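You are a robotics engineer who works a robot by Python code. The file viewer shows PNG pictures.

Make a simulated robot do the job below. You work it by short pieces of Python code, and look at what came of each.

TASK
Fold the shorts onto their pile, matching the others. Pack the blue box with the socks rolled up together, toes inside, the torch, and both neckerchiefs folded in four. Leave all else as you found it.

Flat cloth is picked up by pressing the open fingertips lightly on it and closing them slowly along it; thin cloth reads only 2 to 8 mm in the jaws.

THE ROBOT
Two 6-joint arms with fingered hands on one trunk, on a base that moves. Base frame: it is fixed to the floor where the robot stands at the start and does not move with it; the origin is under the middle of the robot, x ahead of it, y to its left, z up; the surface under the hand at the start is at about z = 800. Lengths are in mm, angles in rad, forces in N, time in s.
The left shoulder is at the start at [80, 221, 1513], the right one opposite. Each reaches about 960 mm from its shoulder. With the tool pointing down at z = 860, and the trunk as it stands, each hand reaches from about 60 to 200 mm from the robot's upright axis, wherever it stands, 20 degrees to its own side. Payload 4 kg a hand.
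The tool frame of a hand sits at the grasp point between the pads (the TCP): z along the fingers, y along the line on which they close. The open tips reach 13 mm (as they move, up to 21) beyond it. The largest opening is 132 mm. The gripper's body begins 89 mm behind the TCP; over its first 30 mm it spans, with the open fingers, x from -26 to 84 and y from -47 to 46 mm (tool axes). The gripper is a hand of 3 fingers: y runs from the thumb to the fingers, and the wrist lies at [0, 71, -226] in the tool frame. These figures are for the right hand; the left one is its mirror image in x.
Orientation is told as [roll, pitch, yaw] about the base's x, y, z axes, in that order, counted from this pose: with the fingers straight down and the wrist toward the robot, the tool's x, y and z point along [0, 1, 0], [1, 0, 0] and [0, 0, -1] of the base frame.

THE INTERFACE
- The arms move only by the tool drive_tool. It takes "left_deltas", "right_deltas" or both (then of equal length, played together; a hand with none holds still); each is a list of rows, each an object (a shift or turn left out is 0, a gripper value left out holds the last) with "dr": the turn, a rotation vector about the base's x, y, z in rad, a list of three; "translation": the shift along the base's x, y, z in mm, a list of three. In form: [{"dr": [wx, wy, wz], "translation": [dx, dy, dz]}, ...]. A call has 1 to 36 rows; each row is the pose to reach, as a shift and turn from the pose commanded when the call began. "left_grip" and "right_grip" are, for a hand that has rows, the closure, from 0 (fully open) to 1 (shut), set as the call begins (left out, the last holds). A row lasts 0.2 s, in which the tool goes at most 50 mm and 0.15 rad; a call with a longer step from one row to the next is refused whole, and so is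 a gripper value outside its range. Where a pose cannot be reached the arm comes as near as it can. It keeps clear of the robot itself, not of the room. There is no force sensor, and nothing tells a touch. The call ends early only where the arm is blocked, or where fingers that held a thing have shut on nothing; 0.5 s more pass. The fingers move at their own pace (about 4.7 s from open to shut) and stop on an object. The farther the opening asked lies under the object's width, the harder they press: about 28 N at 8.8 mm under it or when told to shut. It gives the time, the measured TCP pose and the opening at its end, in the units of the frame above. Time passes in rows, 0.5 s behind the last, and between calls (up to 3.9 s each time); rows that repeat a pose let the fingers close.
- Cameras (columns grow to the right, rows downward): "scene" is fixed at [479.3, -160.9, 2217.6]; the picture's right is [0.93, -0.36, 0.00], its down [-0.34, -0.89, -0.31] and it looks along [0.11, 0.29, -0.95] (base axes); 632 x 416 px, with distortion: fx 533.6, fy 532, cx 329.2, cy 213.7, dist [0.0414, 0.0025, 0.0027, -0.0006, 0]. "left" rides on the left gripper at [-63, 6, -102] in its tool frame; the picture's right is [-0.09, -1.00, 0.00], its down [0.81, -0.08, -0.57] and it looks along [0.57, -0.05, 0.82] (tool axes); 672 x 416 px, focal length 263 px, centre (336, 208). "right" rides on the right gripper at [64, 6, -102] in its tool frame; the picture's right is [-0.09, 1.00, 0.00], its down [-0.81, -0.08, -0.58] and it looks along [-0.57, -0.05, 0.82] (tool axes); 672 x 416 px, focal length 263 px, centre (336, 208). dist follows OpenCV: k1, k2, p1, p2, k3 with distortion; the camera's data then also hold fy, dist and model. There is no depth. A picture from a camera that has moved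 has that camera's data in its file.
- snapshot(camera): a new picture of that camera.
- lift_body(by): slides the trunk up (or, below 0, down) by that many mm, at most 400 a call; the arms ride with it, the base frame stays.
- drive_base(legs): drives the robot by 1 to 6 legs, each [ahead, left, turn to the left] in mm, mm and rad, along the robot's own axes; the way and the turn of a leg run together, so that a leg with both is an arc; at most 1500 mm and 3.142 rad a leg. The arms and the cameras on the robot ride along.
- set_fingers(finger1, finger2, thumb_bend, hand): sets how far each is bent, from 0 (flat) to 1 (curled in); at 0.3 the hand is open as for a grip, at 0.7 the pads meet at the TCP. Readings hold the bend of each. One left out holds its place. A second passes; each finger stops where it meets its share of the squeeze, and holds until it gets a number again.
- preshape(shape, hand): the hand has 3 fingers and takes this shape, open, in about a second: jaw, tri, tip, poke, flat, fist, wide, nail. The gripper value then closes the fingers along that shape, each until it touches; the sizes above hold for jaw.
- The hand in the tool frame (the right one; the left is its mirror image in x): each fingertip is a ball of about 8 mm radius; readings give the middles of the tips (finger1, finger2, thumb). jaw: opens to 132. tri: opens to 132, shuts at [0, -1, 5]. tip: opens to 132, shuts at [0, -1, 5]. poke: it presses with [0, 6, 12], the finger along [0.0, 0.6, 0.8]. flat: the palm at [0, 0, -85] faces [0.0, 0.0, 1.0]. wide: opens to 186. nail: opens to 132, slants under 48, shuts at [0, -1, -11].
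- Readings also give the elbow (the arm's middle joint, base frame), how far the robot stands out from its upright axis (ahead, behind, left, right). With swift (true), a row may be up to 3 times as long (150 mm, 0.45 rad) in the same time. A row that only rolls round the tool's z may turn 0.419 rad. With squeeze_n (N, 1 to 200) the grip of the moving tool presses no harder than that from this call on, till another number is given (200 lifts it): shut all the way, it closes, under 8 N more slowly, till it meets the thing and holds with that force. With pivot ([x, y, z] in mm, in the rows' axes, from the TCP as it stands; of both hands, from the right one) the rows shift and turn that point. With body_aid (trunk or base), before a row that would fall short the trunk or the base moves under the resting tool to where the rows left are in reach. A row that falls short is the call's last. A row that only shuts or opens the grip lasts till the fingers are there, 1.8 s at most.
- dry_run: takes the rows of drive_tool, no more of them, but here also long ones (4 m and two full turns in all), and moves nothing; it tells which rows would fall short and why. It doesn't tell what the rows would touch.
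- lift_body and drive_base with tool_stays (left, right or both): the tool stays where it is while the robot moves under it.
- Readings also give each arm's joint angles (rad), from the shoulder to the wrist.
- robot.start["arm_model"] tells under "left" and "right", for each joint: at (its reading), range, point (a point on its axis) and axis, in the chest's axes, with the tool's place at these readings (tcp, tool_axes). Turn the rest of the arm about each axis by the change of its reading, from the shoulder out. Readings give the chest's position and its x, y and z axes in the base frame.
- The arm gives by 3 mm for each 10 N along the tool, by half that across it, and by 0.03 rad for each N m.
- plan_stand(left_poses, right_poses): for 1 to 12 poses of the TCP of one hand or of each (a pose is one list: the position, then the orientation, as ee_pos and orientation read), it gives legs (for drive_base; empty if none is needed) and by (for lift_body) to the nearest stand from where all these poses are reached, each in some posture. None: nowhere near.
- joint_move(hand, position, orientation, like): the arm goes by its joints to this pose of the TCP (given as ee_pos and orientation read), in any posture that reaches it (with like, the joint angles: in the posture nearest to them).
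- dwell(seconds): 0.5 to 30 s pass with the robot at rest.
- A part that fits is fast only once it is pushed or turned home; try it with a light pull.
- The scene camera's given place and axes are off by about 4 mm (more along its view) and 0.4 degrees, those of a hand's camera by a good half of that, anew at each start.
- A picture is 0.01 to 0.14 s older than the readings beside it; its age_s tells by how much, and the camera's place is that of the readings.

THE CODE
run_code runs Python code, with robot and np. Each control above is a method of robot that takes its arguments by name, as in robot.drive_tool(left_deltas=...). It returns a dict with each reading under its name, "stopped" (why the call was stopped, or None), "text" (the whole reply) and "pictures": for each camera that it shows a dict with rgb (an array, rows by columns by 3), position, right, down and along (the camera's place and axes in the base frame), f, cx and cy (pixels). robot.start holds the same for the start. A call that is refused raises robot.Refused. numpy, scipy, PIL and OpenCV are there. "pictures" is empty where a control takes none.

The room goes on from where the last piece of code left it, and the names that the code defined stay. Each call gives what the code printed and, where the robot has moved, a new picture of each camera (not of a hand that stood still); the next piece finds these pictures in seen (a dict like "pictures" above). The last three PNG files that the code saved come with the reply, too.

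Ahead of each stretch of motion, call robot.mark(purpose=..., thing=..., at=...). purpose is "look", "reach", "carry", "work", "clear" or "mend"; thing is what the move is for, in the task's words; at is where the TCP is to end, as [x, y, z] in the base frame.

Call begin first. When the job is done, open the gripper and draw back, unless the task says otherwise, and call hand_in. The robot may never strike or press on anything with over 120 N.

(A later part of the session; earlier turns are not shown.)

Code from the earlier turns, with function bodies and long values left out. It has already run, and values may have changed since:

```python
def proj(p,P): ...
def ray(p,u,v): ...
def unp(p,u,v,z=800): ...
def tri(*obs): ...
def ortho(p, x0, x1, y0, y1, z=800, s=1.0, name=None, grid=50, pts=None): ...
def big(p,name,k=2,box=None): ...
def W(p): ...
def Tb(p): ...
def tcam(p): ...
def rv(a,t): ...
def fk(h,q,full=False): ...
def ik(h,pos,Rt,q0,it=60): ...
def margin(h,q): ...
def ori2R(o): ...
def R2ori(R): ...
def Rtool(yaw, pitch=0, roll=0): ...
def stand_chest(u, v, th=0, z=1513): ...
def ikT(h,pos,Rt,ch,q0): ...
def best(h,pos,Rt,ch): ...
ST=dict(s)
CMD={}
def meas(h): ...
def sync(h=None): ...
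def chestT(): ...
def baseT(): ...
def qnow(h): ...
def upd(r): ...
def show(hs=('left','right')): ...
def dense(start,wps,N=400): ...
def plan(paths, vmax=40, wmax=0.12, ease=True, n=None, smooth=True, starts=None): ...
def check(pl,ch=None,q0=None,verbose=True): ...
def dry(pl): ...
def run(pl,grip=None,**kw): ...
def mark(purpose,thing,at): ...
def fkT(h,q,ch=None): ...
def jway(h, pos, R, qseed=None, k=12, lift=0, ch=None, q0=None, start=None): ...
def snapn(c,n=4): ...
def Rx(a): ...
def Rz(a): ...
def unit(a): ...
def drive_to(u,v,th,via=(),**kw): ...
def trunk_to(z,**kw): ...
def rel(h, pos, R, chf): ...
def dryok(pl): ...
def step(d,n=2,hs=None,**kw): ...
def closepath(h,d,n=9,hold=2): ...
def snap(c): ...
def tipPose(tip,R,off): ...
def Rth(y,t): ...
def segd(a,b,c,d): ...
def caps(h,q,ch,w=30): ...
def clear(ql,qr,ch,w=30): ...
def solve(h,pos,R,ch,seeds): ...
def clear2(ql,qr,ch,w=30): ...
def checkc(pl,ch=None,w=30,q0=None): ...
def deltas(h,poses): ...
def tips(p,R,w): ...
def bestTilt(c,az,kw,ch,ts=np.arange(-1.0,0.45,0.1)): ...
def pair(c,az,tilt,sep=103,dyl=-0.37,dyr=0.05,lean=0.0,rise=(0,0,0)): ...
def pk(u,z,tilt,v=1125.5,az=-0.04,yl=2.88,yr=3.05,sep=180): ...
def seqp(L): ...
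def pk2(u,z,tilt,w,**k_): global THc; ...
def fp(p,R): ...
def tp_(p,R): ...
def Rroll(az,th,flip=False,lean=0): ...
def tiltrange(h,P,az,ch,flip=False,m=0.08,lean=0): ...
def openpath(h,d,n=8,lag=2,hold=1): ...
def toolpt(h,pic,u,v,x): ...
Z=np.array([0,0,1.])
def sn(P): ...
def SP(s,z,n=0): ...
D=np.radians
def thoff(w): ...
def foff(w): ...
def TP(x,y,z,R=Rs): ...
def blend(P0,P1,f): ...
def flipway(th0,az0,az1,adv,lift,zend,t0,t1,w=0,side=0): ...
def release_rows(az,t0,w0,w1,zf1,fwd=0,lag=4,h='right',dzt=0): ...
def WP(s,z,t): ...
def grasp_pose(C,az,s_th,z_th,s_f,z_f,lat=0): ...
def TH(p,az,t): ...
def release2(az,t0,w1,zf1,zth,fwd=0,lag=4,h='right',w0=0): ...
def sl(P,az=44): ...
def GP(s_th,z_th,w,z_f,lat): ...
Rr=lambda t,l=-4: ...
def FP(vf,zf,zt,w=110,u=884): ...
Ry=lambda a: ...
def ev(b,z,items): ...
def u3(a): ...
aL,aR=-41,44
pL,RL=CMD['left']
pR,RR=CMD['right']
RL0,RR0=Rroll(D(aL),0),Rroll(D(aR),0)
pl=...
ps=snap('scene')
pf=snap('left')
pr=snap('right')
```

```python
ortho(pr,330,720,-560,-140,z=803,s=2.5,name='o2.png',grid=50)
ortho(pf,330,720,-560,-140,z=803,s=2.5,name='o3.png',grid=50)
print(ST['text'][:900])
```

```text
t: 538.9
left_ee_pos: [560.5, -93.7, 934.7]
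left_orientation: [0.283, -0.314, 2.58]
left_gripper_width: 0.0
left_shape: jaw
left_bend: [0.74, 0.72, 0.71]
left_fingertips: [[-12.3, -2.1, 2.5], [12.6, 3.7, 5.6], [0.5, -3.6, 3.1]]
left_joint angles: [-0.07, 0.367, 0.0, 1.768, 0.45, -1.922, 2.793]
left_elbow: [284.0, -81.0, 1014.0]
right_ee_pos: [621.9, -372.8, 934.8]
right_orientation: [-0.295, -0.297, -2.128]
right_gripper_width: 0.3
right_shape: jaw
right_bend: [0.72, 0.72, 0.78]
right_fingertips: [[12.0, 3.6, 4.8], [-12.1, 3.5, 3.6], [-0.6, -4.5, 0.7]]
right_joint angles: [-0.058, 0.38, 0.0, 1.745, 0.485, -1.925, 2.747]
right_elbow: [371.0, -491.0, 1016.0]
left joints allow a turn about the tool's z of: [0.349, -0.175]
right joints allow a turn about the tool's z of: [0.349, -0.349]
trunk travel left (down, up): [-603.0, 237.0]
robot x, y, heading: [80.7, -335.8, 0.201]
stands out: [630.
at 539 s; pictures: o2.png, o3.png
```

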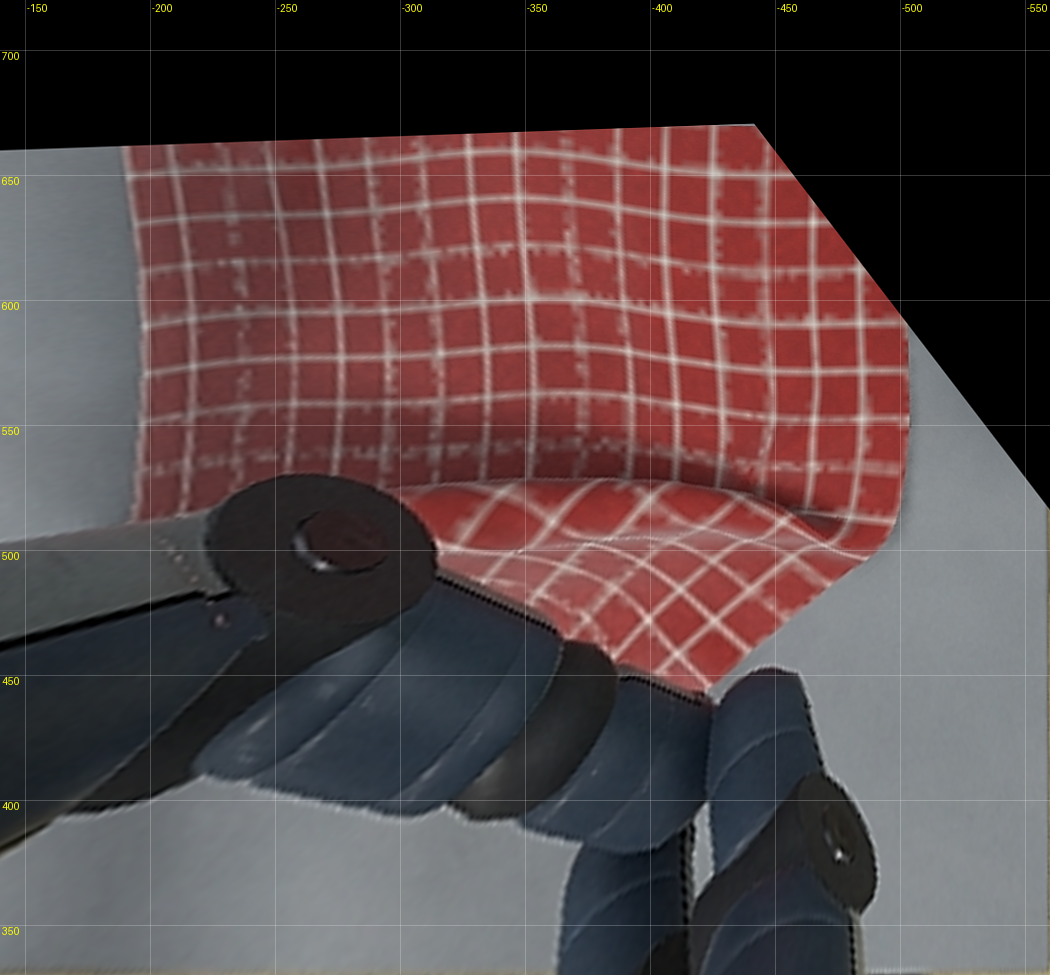

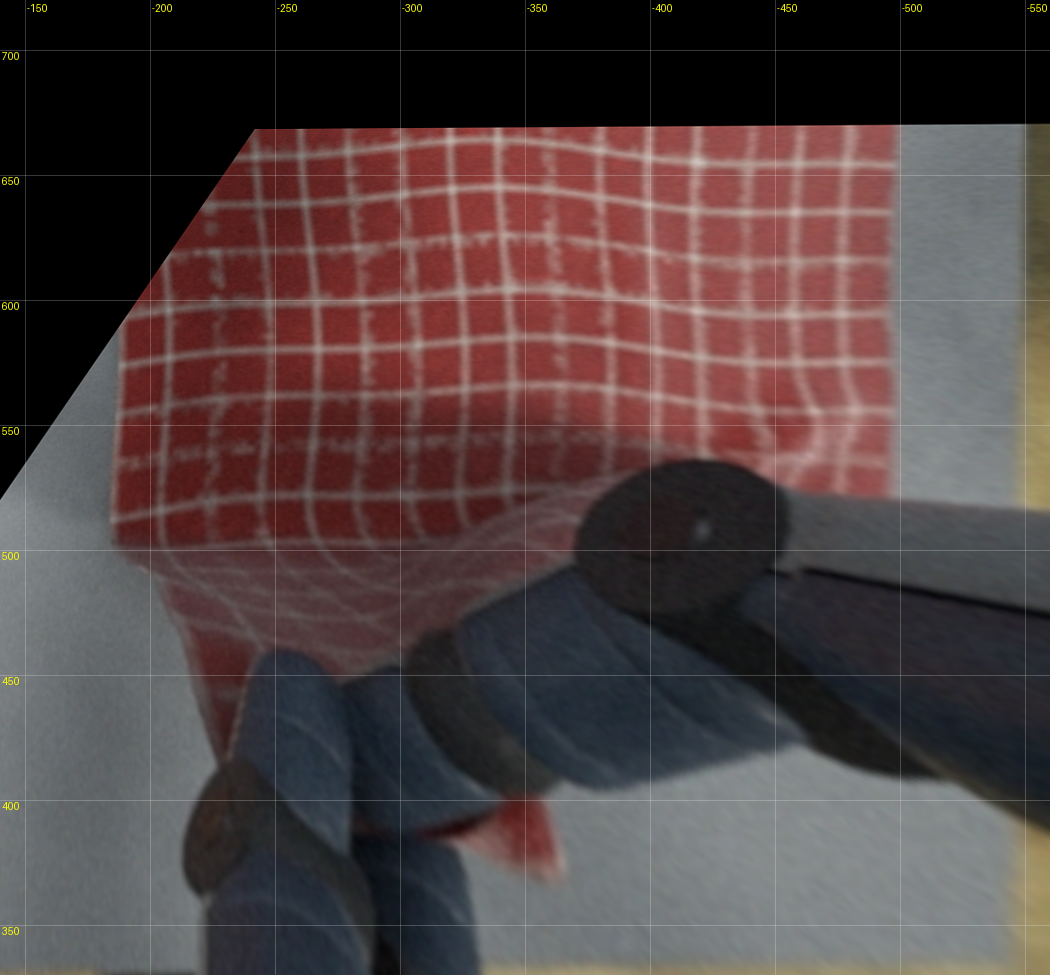

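```python
Rg=Rroll(D(48),0)
pl=plan({'right':[(np.array([465,-455,920.]),Ry(8)@Rroll(D(46),0)),(np.array([425,-395,875.]),Rg)]},vmax=24); check(pl); checkc(pl)
mark('mend','red neckerchief (dropped corner)',[430,-385,812]); run(pl,grip={'right':1-58/132}); show()
ps=snap('scene'); pf=snap('left'); pr=snap('right'); big(pr,'r1.png',2)
ortho(pr,340,560,-520,-280,z=803,s=4,name='o2.png',grid=20)
```

```text
right rows 9 min margin 0.09 at 0 max dq 0.12 err 0.0000 q end [-0.39, -0.13, 2.19, 0.28, -1.42, 2.75] low elbow [  86.6 -567.3  973.2]
clear (137, 'th2', 'th1', 8)
left pos [ 530.7 -203.1  934.7] err [ 0.7  0.9 -0.3] ori [0.28, -0.31, 2.38] w 0.0 q [-0.07, 0.37, 1.76, 0.45, -1.92, 2.79]
right pos [ 425.5 -393.7  875. ] err [0.5 1.3 0. ] ori [-0.0, -0.0, -2.3] w 58.5 q [-0.4, -0.13, 2.19, 0.28, -1.42, 2.75]
t 541.1 base [12.378, -345.139, 0.001] chest z 1349.9
at 541 s; pictures: scene, right, r1.png, o2.png
```

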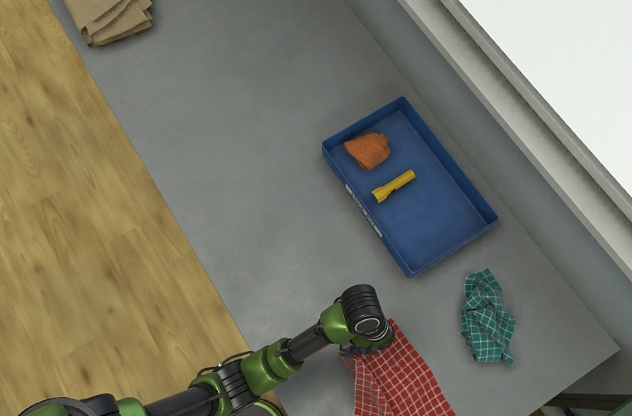

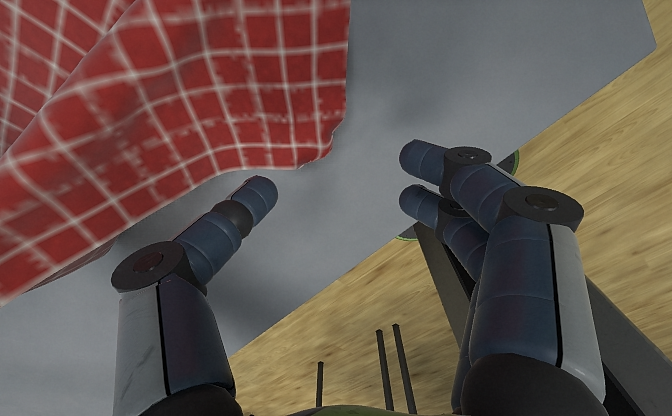

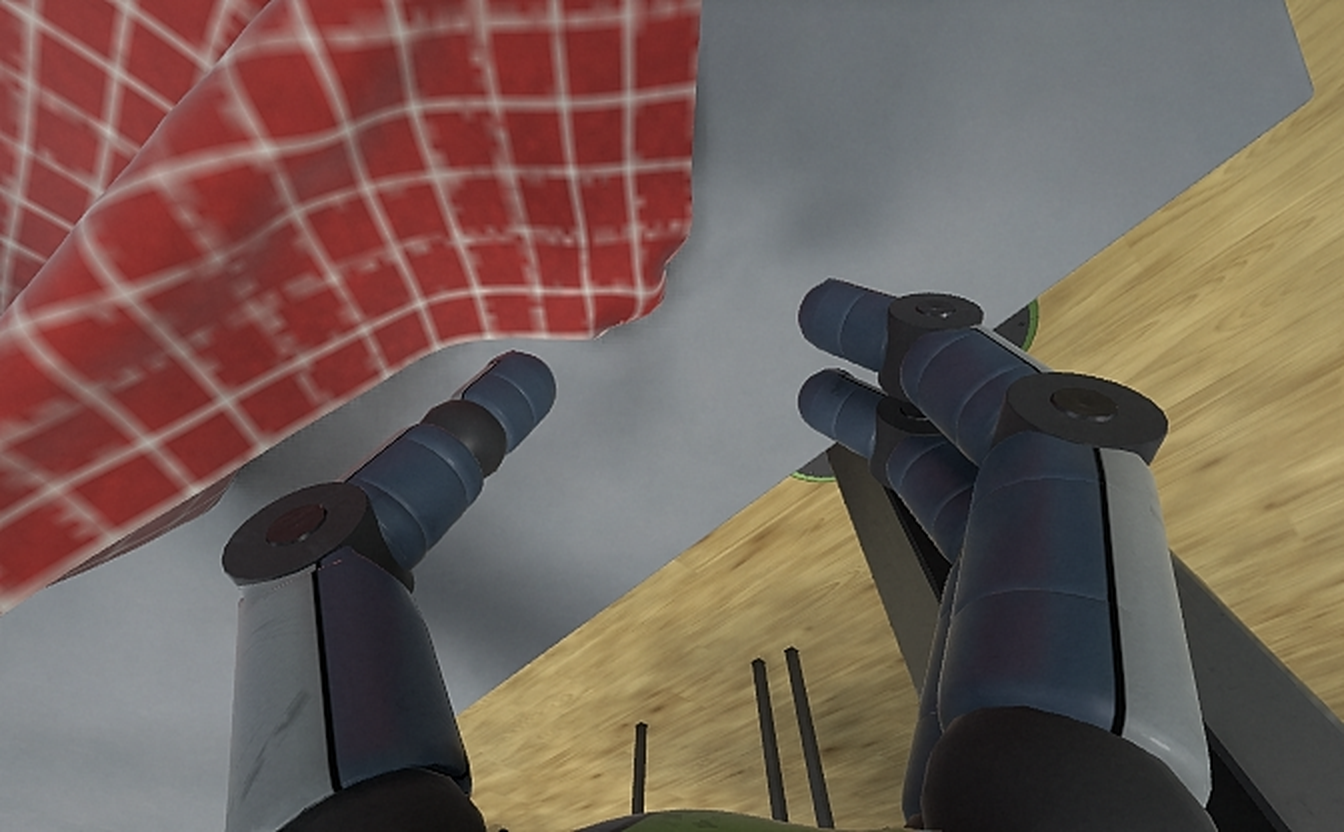

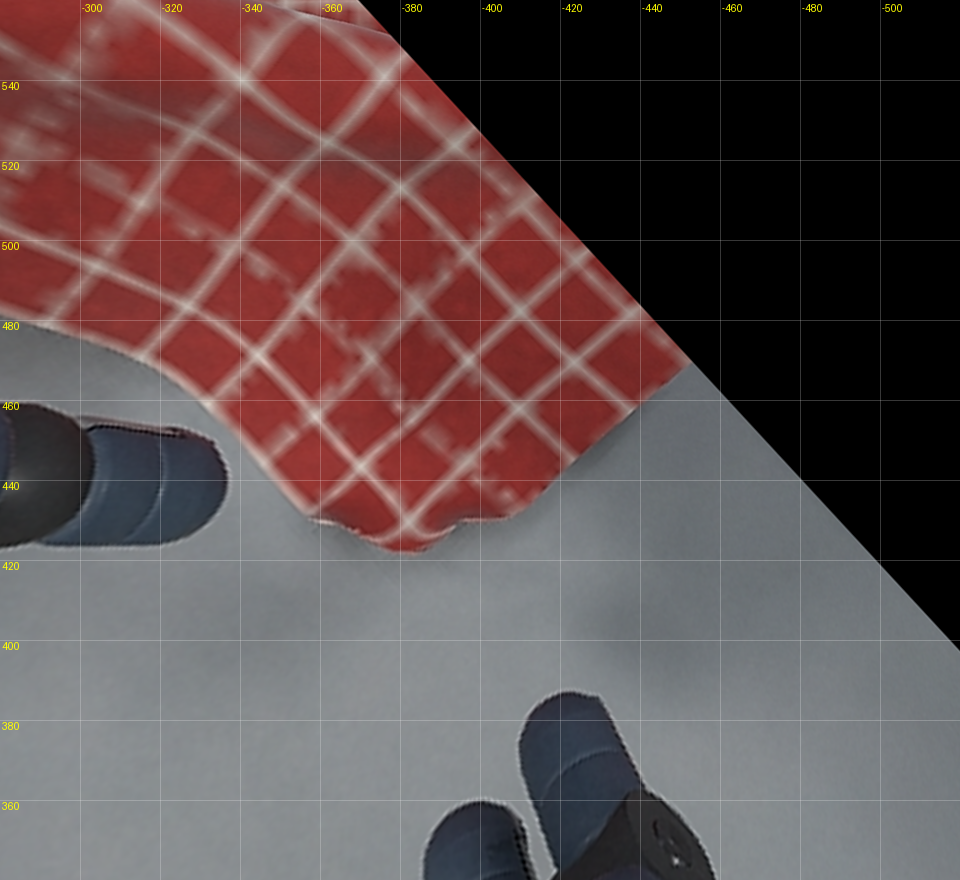

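```python
C0=np.array([403.,-383,0]); e1,e2=u3(43),u3(-47)
az=46; Rg=Rroll(D(az),0)
th=C0+e1*80+e2*19
G=th-u3(az)*(31+8.7)+Z*812.3
print(G,[np.round(t) for t in tips(G,Rg,62)])
pl=plan({'right':[(G+np.array([-4,-4,30.]),Rg),(G+Z*8,Rg)]},vmax=20)
for dz in (3,0): pl['right'].append((G+Z*dz,Rg))
check(pl); checkc(pl); run(pl,grip={'right':1-62/132}); show()
pr=snap('right'); big(pr,'a.png',1.5)
run({'right':closepath('right',u3(az)*31,n=11,hold=3)},grip={'right':1}); show()
pr=snap('right'); big(pr,'r1.png',2)
```

```text
[ 446.9 -370.9  812.3] [array([ 429., -407.,  807.]), array([ 412., -390.,  807.]), array([ 474., -342.,  808.])]
right rows 7 min margin 0.22 at 2 max dq 0.06 err 0.0001 q end [-0.44, -0.1, 1.96, 0.25, -1.22, 2.77] low elbow [  90.1 -565.6  973.3]
clear (114, 'th2', 'th1', 3)
left pos [ 530.5 -203.1  934.8] err [ 0.5  0.9 -0.2] ori [0.28, -0.31, 2.38] w 0.0 q [-0.07, 0.37, 1.76, 0.45, -1.92, 2.79]
right pos [ 447.4 -368.9  814. ] err [0.5 2.  1.7] ori [0.0, 0.0, -2.34] w 62.1 q [-0.45, -0.1, 1.98, 0.24, -1.22, 2.78]
t 542.8 base [12.378, -345.139, 0.001] chest z 1350.0
left pos [ 529.8 -203.3  934.9] err [-0.2  0.7 -0.1] ori [0.28, -0.31, 2.38] w 0.0 q [-0.07, 0.37, 1.76, 0.45, -1.92, 2.79]
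right pos [ 469.2 -346.3  815.1] err [0.7 2.3 2.8] ori [0.0, 0.01, -2.34] w 0.0 q [-0.48, -0.03, 1.9, 0.22, -1.2, 2.81]
t 546.3 base [12.378, -345.139, 0.001] chest z 1349.9
at 546 s; pictures: scene, right, a.png, r1.png
```

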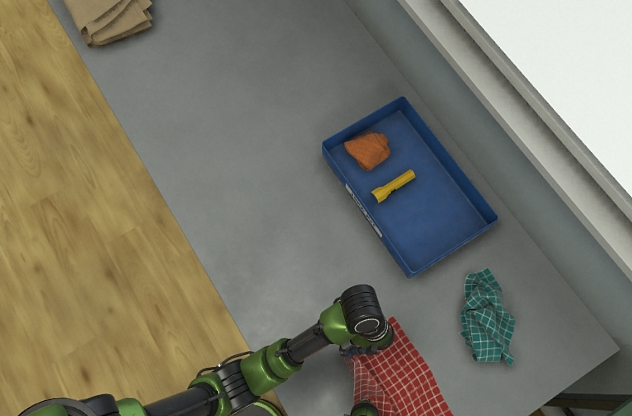

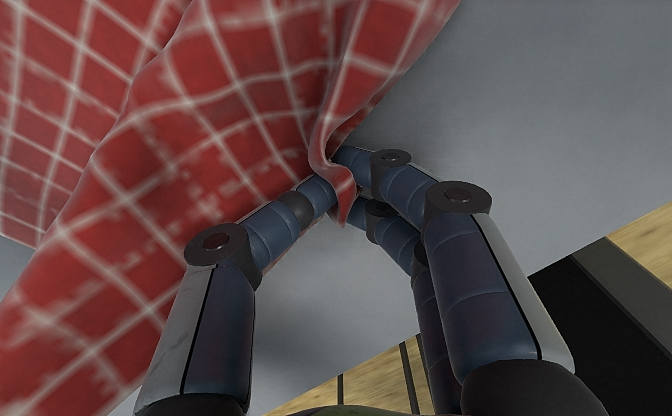

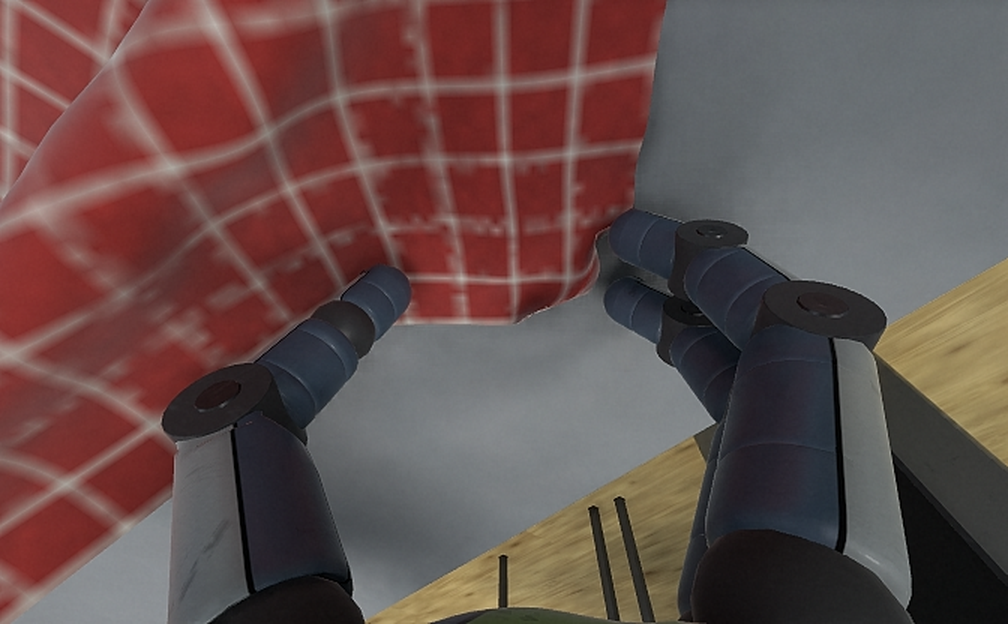

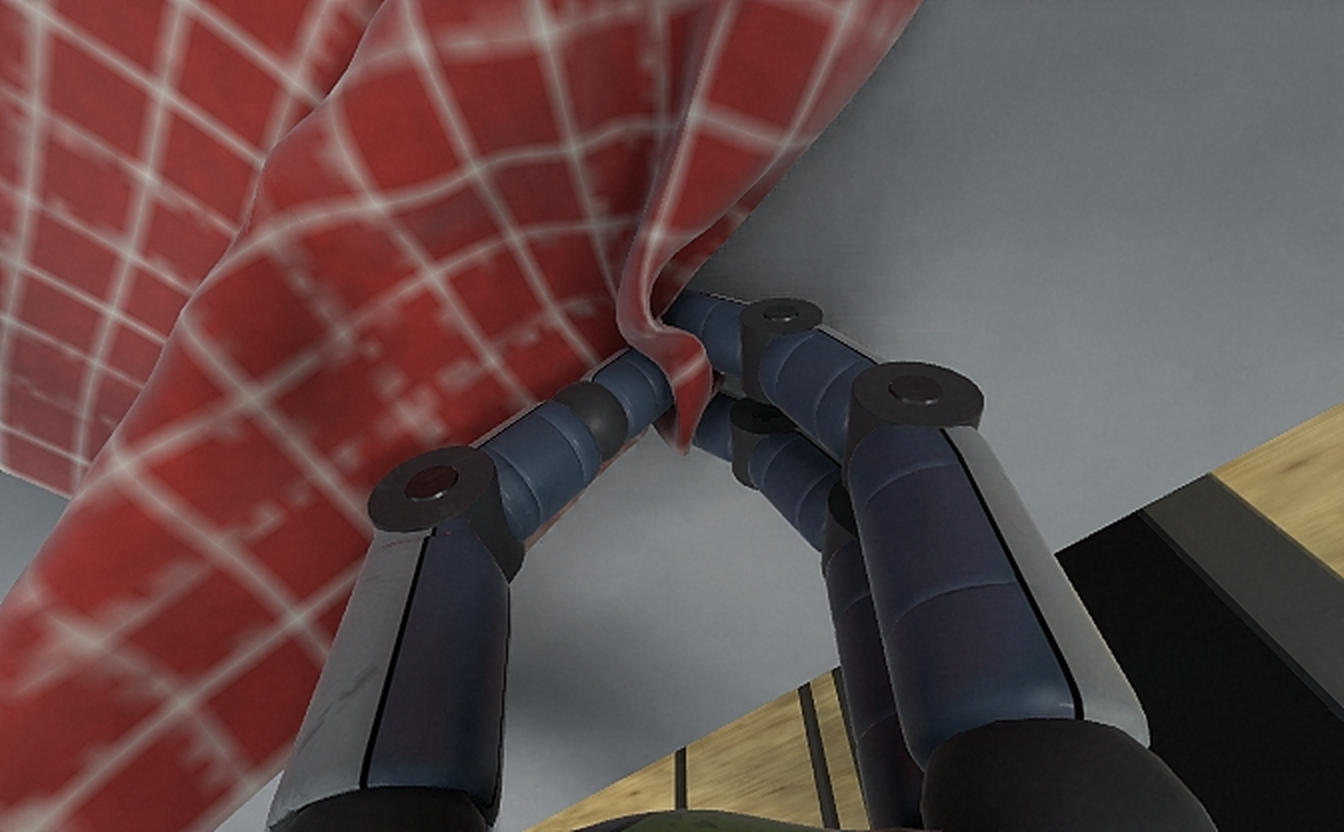

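```python
for azr in (60,75,90):
    print(azr,[round(best('right',np.array(p,float),Ry(t)@Rroll(D(azr),0),chestT())[0],2) for p,t in [((500,-420,880),10),((570,-438,912),26),((620,-440,880),33),((650,-440,822),35),((650,-440,822),42)]])
print([round(best('left',np.array(p,float),Ry(t)@RL0,chestT())[0],2) for p,t in [((570,-210,912),28),((620,-212,880),33),((645,-212,822),35),((645,-212,822),38)]])
ps=snap('scene'); ortho(ps,480,720,-520,-140,z=802,s=2.5,name='o1.png',grid=50)
```

```text
60 [0.33, 0.16, 0.29, -9, -9]
75 [0.22, 0.08, 0.22, -9, -9]
90 [0.1, -0.02, 0.17, -9, -9]
[0.17, 0.32, 0.43, -9]
at 546 s; pictures: o1.png
```

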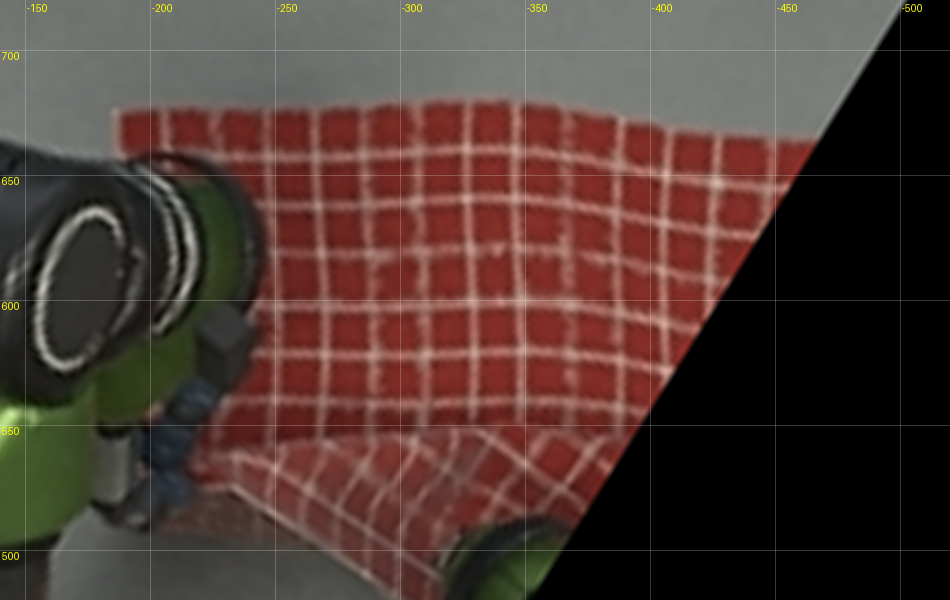

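```python
pR,RR=CMD['right']; pL,RL=CMD['left']
wr=[(pR+np.array([-3,-12,28.]),Rroll(D(50),0)),(np.array([485,-410,885.]),Ry(9)@Rroll(D(62),0)),(np.array([556,-434,912.]),Ry(22)@Rroll(D(70),0))]
wl=[(pL+np.array([0,-1,0.]),RL),(pL+np.array([4,-3,-2.]),RL),(np.array([560,-209,922.]),Ry(27)@RL0)]
pl=plan({'left':wl,'right':wr},vmax=15); check(pl); checkc(pl)
mark('work','red neckerchief (first fold)',[645,-438,820]); run(pl); show()
ps=snap('scene'); pf=snap('left'); pr=snap('right'); big(pf,'l1.png',2); big(pr,'r1.png',2); big(ps,'s1.png',5,(300,280,480,416))
```

```text
left rows 14 min margin 0.10 at 0 max dq 0.03 err 0.0001 q end [-0.07, 0.47, 1.55, 0.45, -1.86, 2.77] low elbow [ 262.5 -136.  1016. ]
right rows 14 min margin 0.12 at 13 max dq 0.09 err 0.0000 q end [-0.12, 0.47, 1.5, 0.7, -1.89, 2.43] low elbow [ 117.2 -552.4  974.6]
clear (88, 'th2', 'th1', 0)
left pos [ 559.8 -209.9  921.6] err [-0.2 -0.9 -0.4] ori [0.33, -0.35, 2.37] w 0.0 q [-0.08, 0.45, 1.59, 0.45, -1.87, 2.78]
right pos [ 556.3 -431.3  912.3] err [0.3 2.7 0.3] ori [-0.36, -0.12, -1.89] w 0.0 q [-0.13, 0.45, 1.53, 0.7, -1.9, 2.44]
t 549.7 base [12.378, -345.139, 0.001] chest z 1349.9
at 550 s; pictures: scene, right, left, l1.png, r1.png, s1.png
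```

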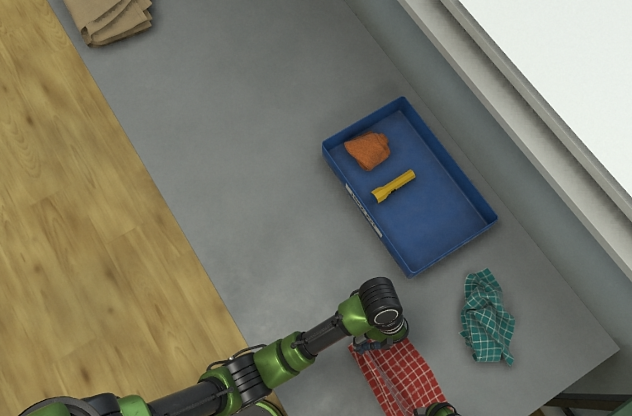

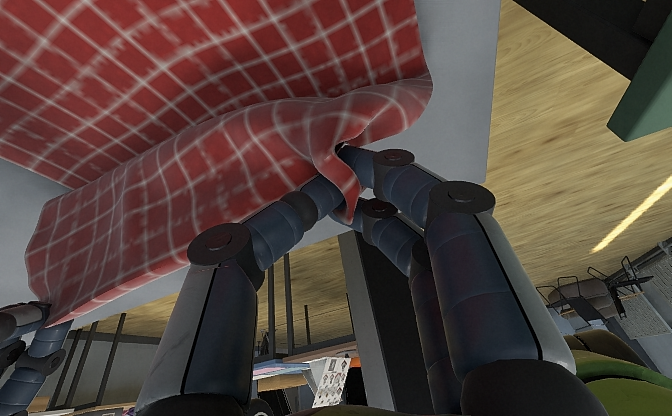

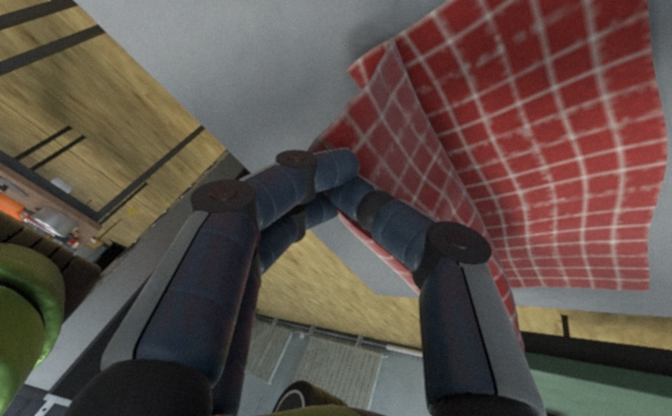

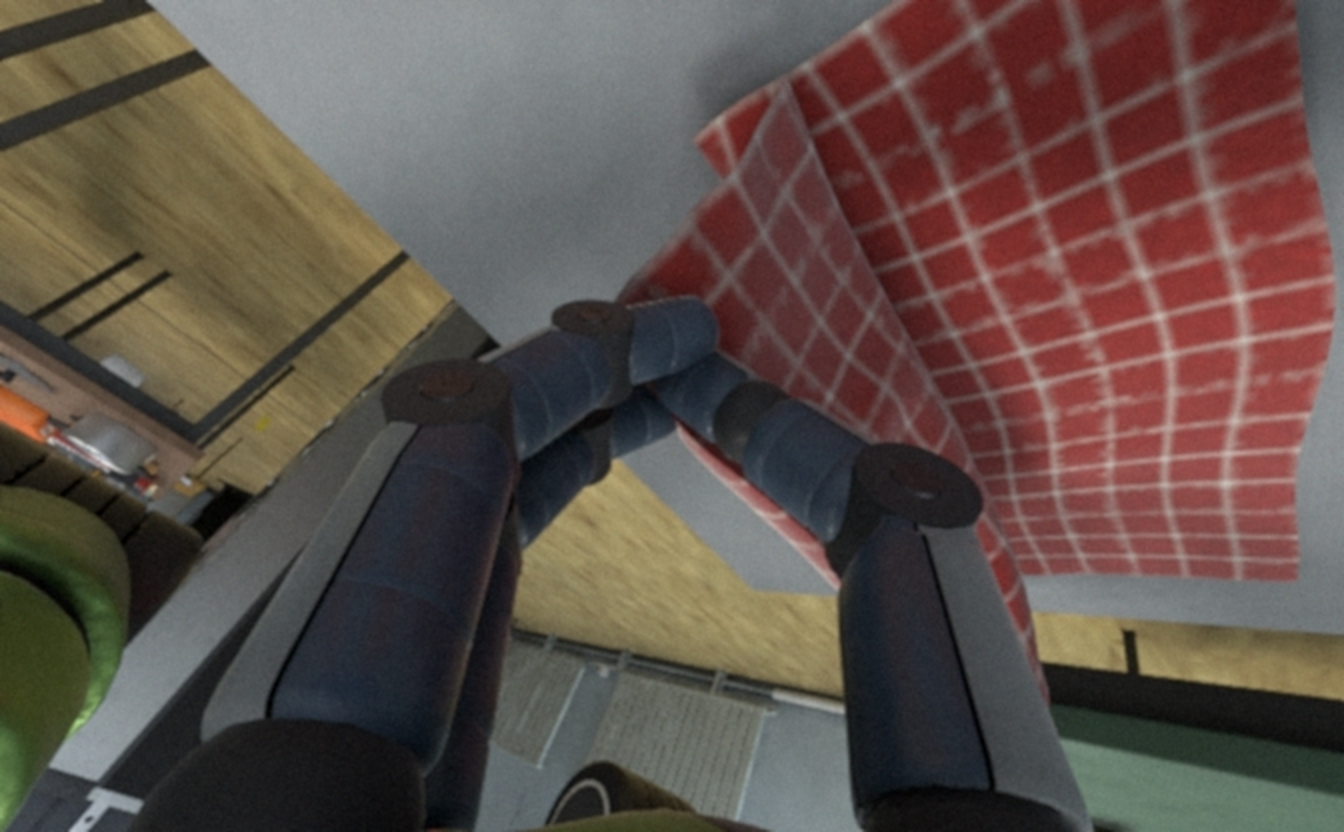

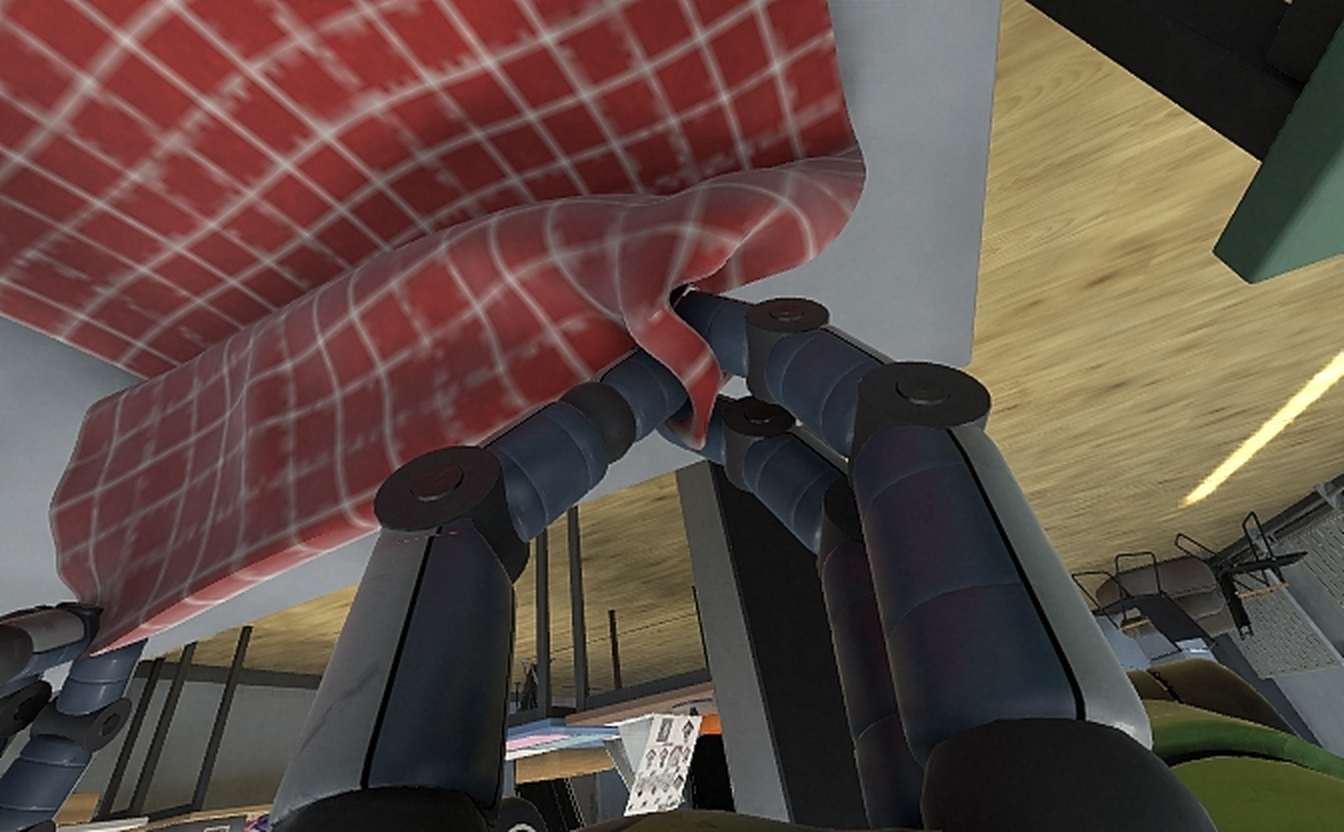

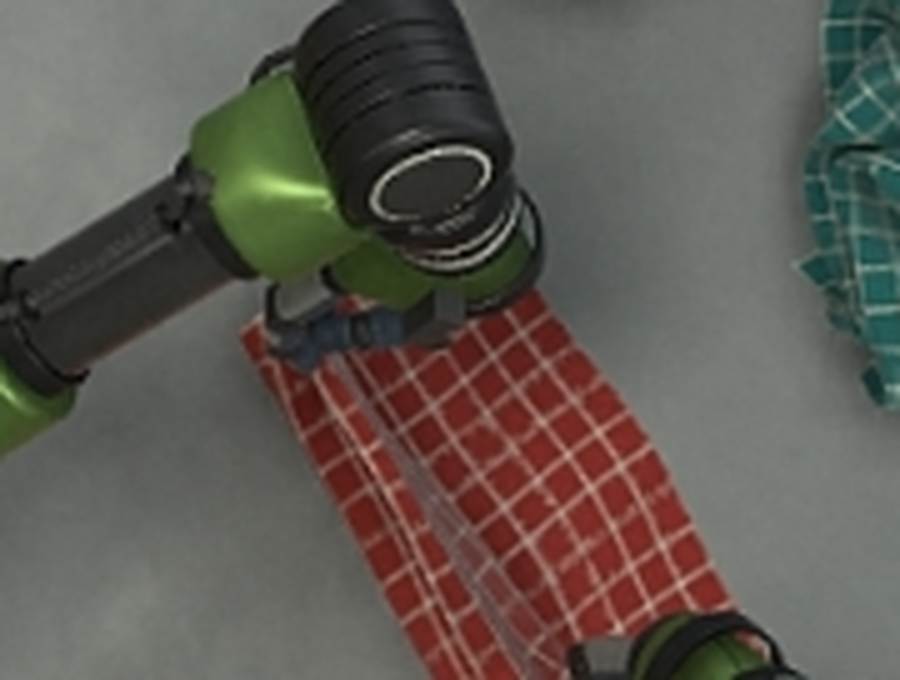

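```python
RR1=Rroll(D(72),0)
ch2=stand_chest(12.4,-345.1,0,1305)
for t in (30,35,40):
    print(t,round(best('left',np.array([662,-208,820.]),Ry(t)@RL0,ch2)[0],2),round(best('right',np.array([652,-434,823.]),Ry(t)@RR1,ch2)[0],2))
m={'left':[(np.array([612,-209,897.]),Ry(31)@RL0)],'right':[(np.array([605,-434,893.]),Ry(27)@RR1)]}
pl=plan(m,vmax=14); q=check(pl)
st={h:(m[h][0][0]-Z*45,m[h][0][1]) for h in m}
f={'left':[(np.array([645,-208,838.]),Ry(33)@RL0),(np.array([660,-208,823.]),Ry(34)@RL0)],'right':[(np.array([636,-434,838.]),Ry(30)@RR1),(np.array([650,-434,826.]),Ry(32)@RR1)]}
pl2=plan(f,vmax=10,starts=st); check(pl2,ch=ch2,q0=q)
for h in f: print([np.round(t) for t in tips(*f[h][-1],0)])
```

```text
30 0.39 0.36
35 0.41 -9
40 -9 -9
left rows 6 min margin 0.15 at 0 max dq 0.09 err 0.0000 q end [-0.06, 0.63, 1.19, 0.44, -1.75, 2.71] low elbow [ 296.  -138.8 1034.2]
right rows 6 min margin 0.12 at 0 max dq 0.09 err 0.0000 q end [-0.11, 0.65, 1.11, 0.7, -1.83, 2.32] low elbow [ 295.6 -540.6 1034.7]
left rows 8 min margin 0.26 at 0 max dq 0.09 err 0.0000 q end [-0.06, 0.85, 0.7, 0.44, -1.55, 2.61] low elbow [ 346.6 -140.  1024.7]
right rows 8 min margin 0.18 at 0 max dq 0.12 err 0.0001 q end [-0.1, 0.94, 0.49, 0.69, -1.64, 2.15] low elbow [ 351.3 -537.8 1029.7]
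[array([ 646., -212.,  826.]), array([ 659., -194.,  817.]), array([ 663., -214.,  816.])]
[array([ 655., -445.,  817.]), array([ 636., -437.,  829.]), array([ 650., -426.,  821.])]
at 550 s; pictures: none, as the robot has not moved
```

```python
run(pl); trunk_to(1305); snap('scene'); sync()
pl2=plan(f,vmax=10); check(pl2); run(pl2); show()
ps=snap('scene'); pf=snap('left'); pr=snap('right'); big(pf,'l1.png',2); big(pr,'r1.png',2); ortho(ps,460,740,-520,-140,z=805,s=2.5,name='o1.png',grid=50)
```

```text
left rows 8 min margin 0.27 at 0 max dq 0.09 err 0.0001 q end [-0.06, 0.87, 0.65, 0.44, -1.53, 2.6] low elbow [ 345.7 -140.5 1027.9]
right rows 8 min margin 0.19 at 0 max dq 0.14 err 0.0002 q end [-0.1, 0.99, 0.38, 0.68, -1.6, 2.11] low elbow [ 351.1 -537.  1034. ]
left pos [ 660.8 -208.9  822.4] err [ 0.8 -0.9 -0.6] ori [0.41, -0.44, 2.34] w 0.0 q [-0.06, 0.84, 0.72, 0.43, -1.56, 2.62]
right pos [ 651.9 -432.6  825.5] err [ 1.9  1.4 -0.5] ori [-0.54, -0.15, -1.84] w 0.0 q [-0.1, 0.95, 0.48, 0.69, -1.64, 2.14]
t 554.6 base [12.378, -345.139, 0.001] chest z 1305.0
at 555 s; pictures: scene, right, left, l1.png, r1.png, o1.png
```

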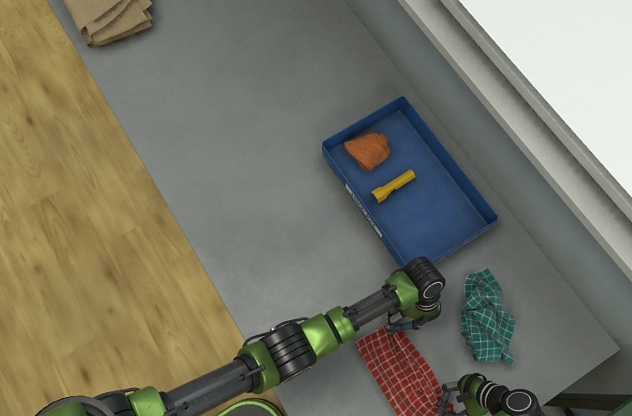

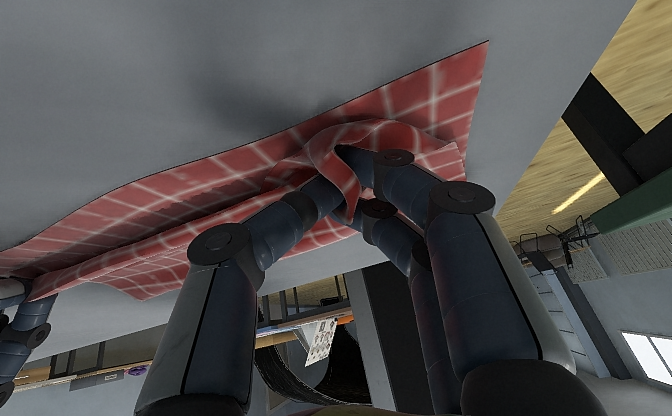

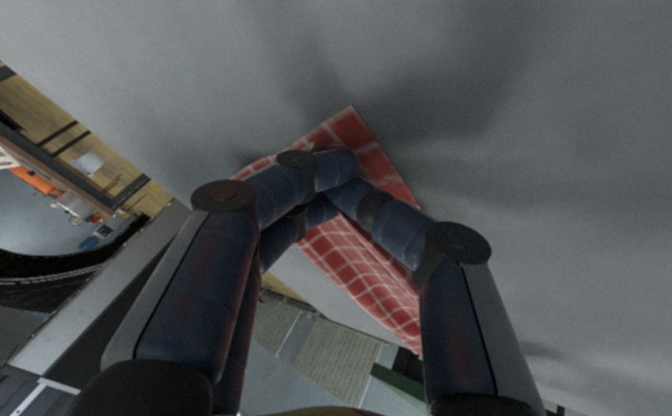

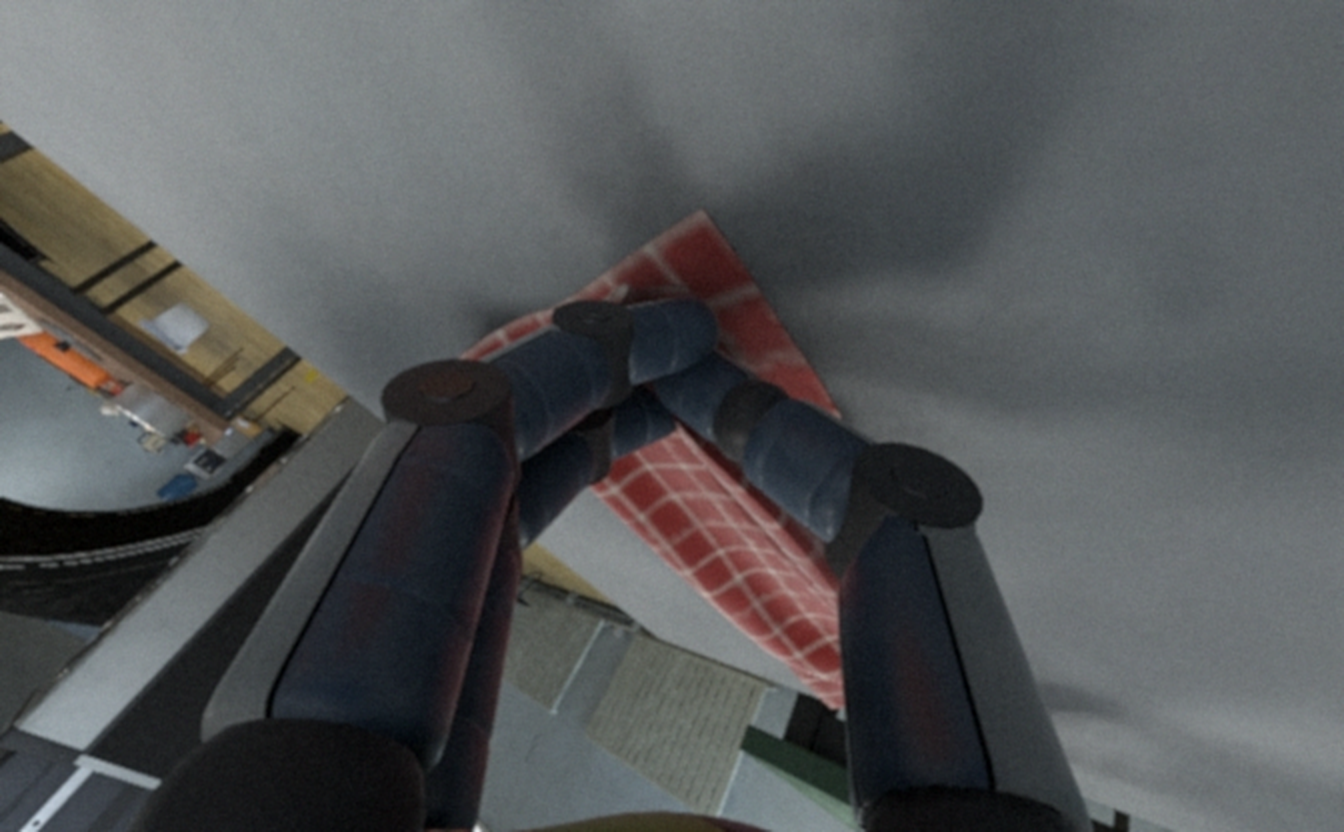

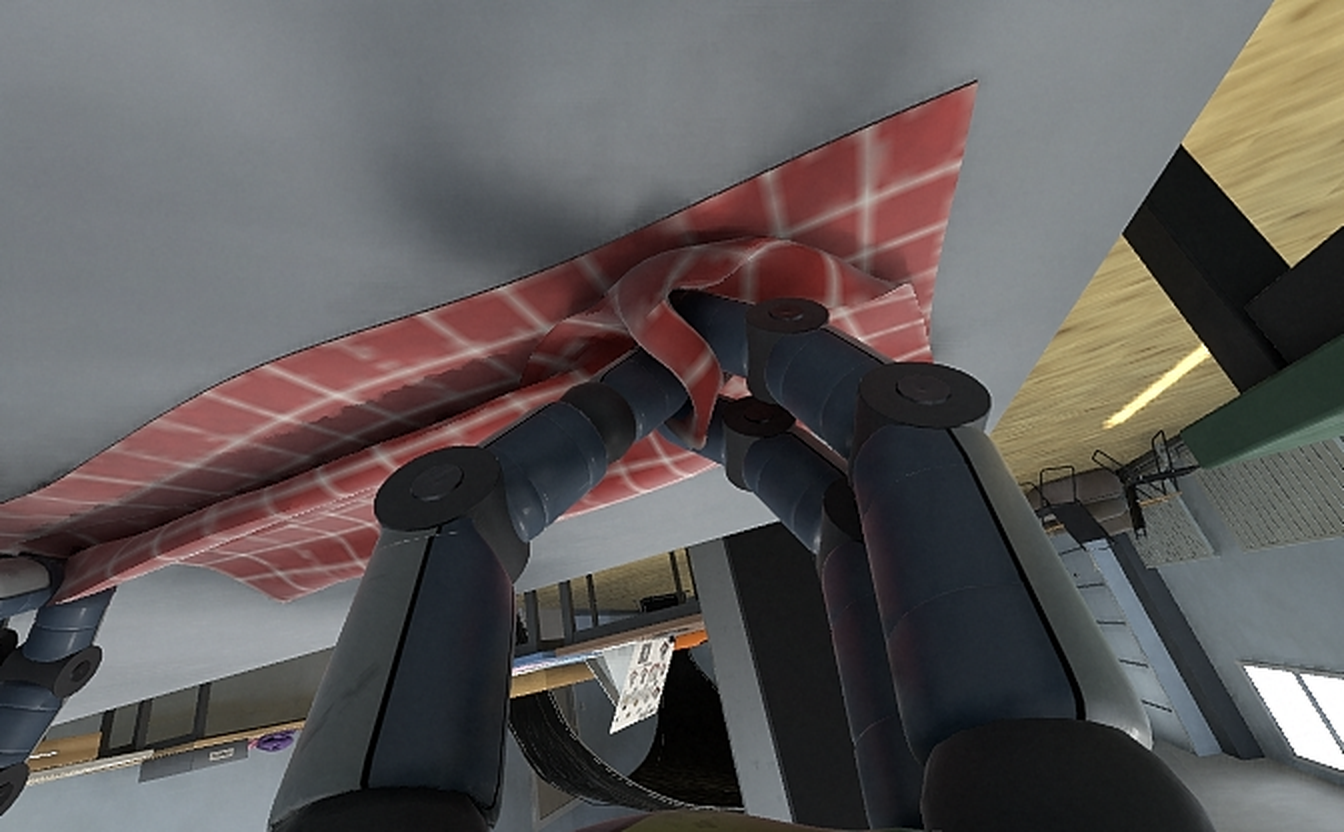

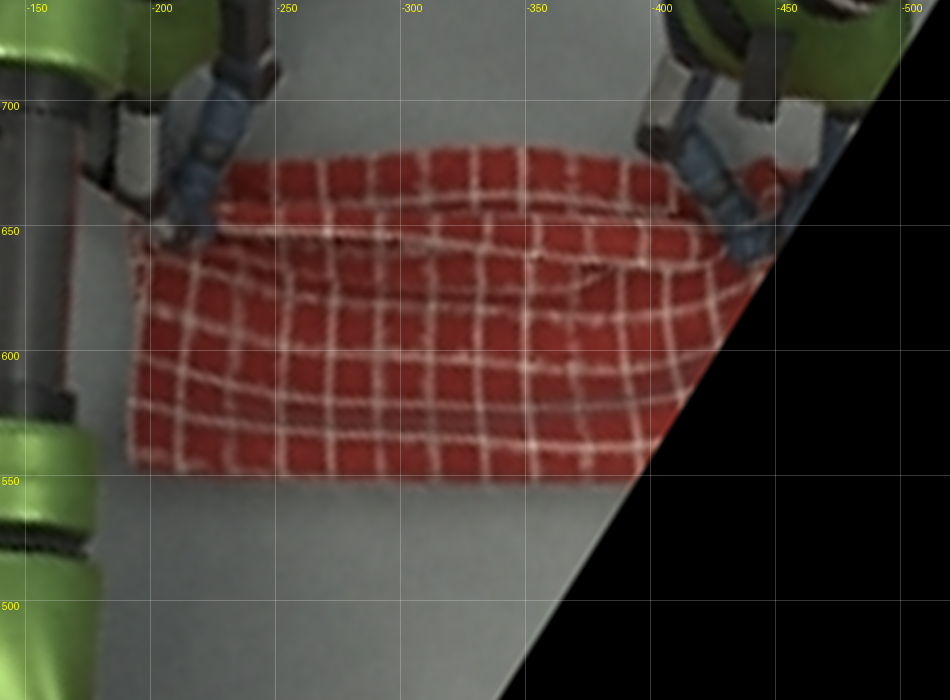

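```python
for z in (1400,1440,1480):
    ch=stand_chest(12.4,-345.1,0,z); print(z)
    for p in [(660,1125),(520,1130),(545,1095),(620,1020),(690,945),(555,816)]:
        print('  ',p,{l:(round(best('left',np.array([p[0],-208,p[1]],float),Ry(l)@RL0,ch)[0],2),round(best('right',np.array([p[0],-434,p[1]],float),Ry(l)@Rroll(D(68),0),ch)[0],2)) for l in (0,-15,-30)})
```

```text
1400
   (660, 1125) {0: (0.21, 0.12), -15: (0.37, 0.26), -30: (0.46, 0.46)}
   (520, 1130) {0: (-0.02, -0.08), -15: (0.14, 0.08), -30: (0.03, 0.09)}
   (545, 1095) {0: (0.11, 0.02), -15: (0.24, 0.19), -30: (0.14, 0.2)}
   (620, 1020) {0: (0.35, 0.26), -15: (0.45, 0.44), -30: (0.47, 0.53)}
   (690, 945) {0: (0.48, 0.5), -15: (0.57, 0.67), -30: (0.73, 0.89)}
   (555, 816) {0: (0.54, 0.66), -15: (0.69, 0.88), -30: (0.8, 0.82)}
1440
   (660, 1125) {0: (0.29, 0.19), -15: (0.41, 0.34), -30: (0.5, 0.55)}
   (520, 1130) {0: (0.09, 0.01), -15: (0.17, 0.19), -30: (0.08, 0.14)}
   (545, 1095) {0: (0.21, 0.11), -15: (0.29, 0.3), -30: (0.2, 0.25)}
   (620, 1020) {0: (0.39, 0.34), -15: (0.49, 0.53), -30: (0.54, 0.6)}
   (690, 945) {0: (0.52, 0.59), -15: (0.62, 0.76), -30: (0.81, 0.99)}
   (555, 816) {0: (0.6, 0.76), -15: (0.76, 0.99), -30: (0.93, 0.95)}
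1480
   (660, 1125) {0: (0.36, 0.26), -15: (0.45, 0.42), -30: (0.55, 0.62)}
   (520, 1130) {0: (0.2, 0.1), -15: (0.22, 0.3), -30: (0.14, 0.19)}
   (545, 1095) {0: (0.31, 0.2), -15: (0.34, 0.4), -30: (0.27, 0.32)}
   (620, 1020) {0: (0.43, 0.42), -15: (0.54, 0.62), -30: (0.63, 0.68)}
   (690, 945) {0: (0.57, 0.68), -15: (0.68, 0.85), -30: (0.9, 1.08)}
   (555, 816) {0: (0.66, 0.86), -15: (0.86, 1.09), -30: (1.0, 1.06)}
at 555 s; pictures: none, as the robot has not moved
```

```python
f={'left':[(np.array([680,-208,829.]),Ry(29)@RL0),(np.array([700,-208,828.]),Ry(25)@RL0)],'right':[(np.array([672,-435,831.]),Ry(25)@RR1),(np.array([694,-435,831.]),Ry(20)@RR1)]}
pl2=plan(f,vmax=7); check(pl2)
if dryok(pl2): run(pl2); show()
ps=snap('scene'); pf=snap('left'); pr=snap('right'); big(pf,'l1.png',2); big(pr,'r1.png',2); ortho(ps,460,760,-520,-140,z=805,s=2.5,name='o1.png',grid=50)
```

```text
left rows 8 min margin 0.40 at 0 max dq 0.05 err 0.0002 q end [-0.06, 0.89, 0.67, 0.43, -1.42, 2.55] low elbow [ 401.3 -141.9 1090.6]
right rows 8 min margin 0.39 at 1 max dq 0.05 err 0.0001 q end [-0.1, 0.93, 0.58, 0.66, -1.54, 2.07] low elbow [ 410.6 -534.8 1106.4]
left pos [ 700.5 -209.4  827.7] err [ 0.5 -1.4 -0.3] ori [0.3, -0.33, 2.38] w 0.0 q [-0.06, 0.87, 0.71, 0.43, -1.44, 2.57]
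right pos [ 694.9 -433.7  830.8] err [ 0.9  1.3 -0.2] ori [-0.34, -0.1, -1.86] w 0.0 q [-0.1, 0.91, 0.63, 0.67, -1.56, 2.08]
t 556.6 base [12.378, -345.139, 0.001] chest z 1305.0
at 557 s; pictures: scene, right, left, l1.png, r1.png, o1.png
```

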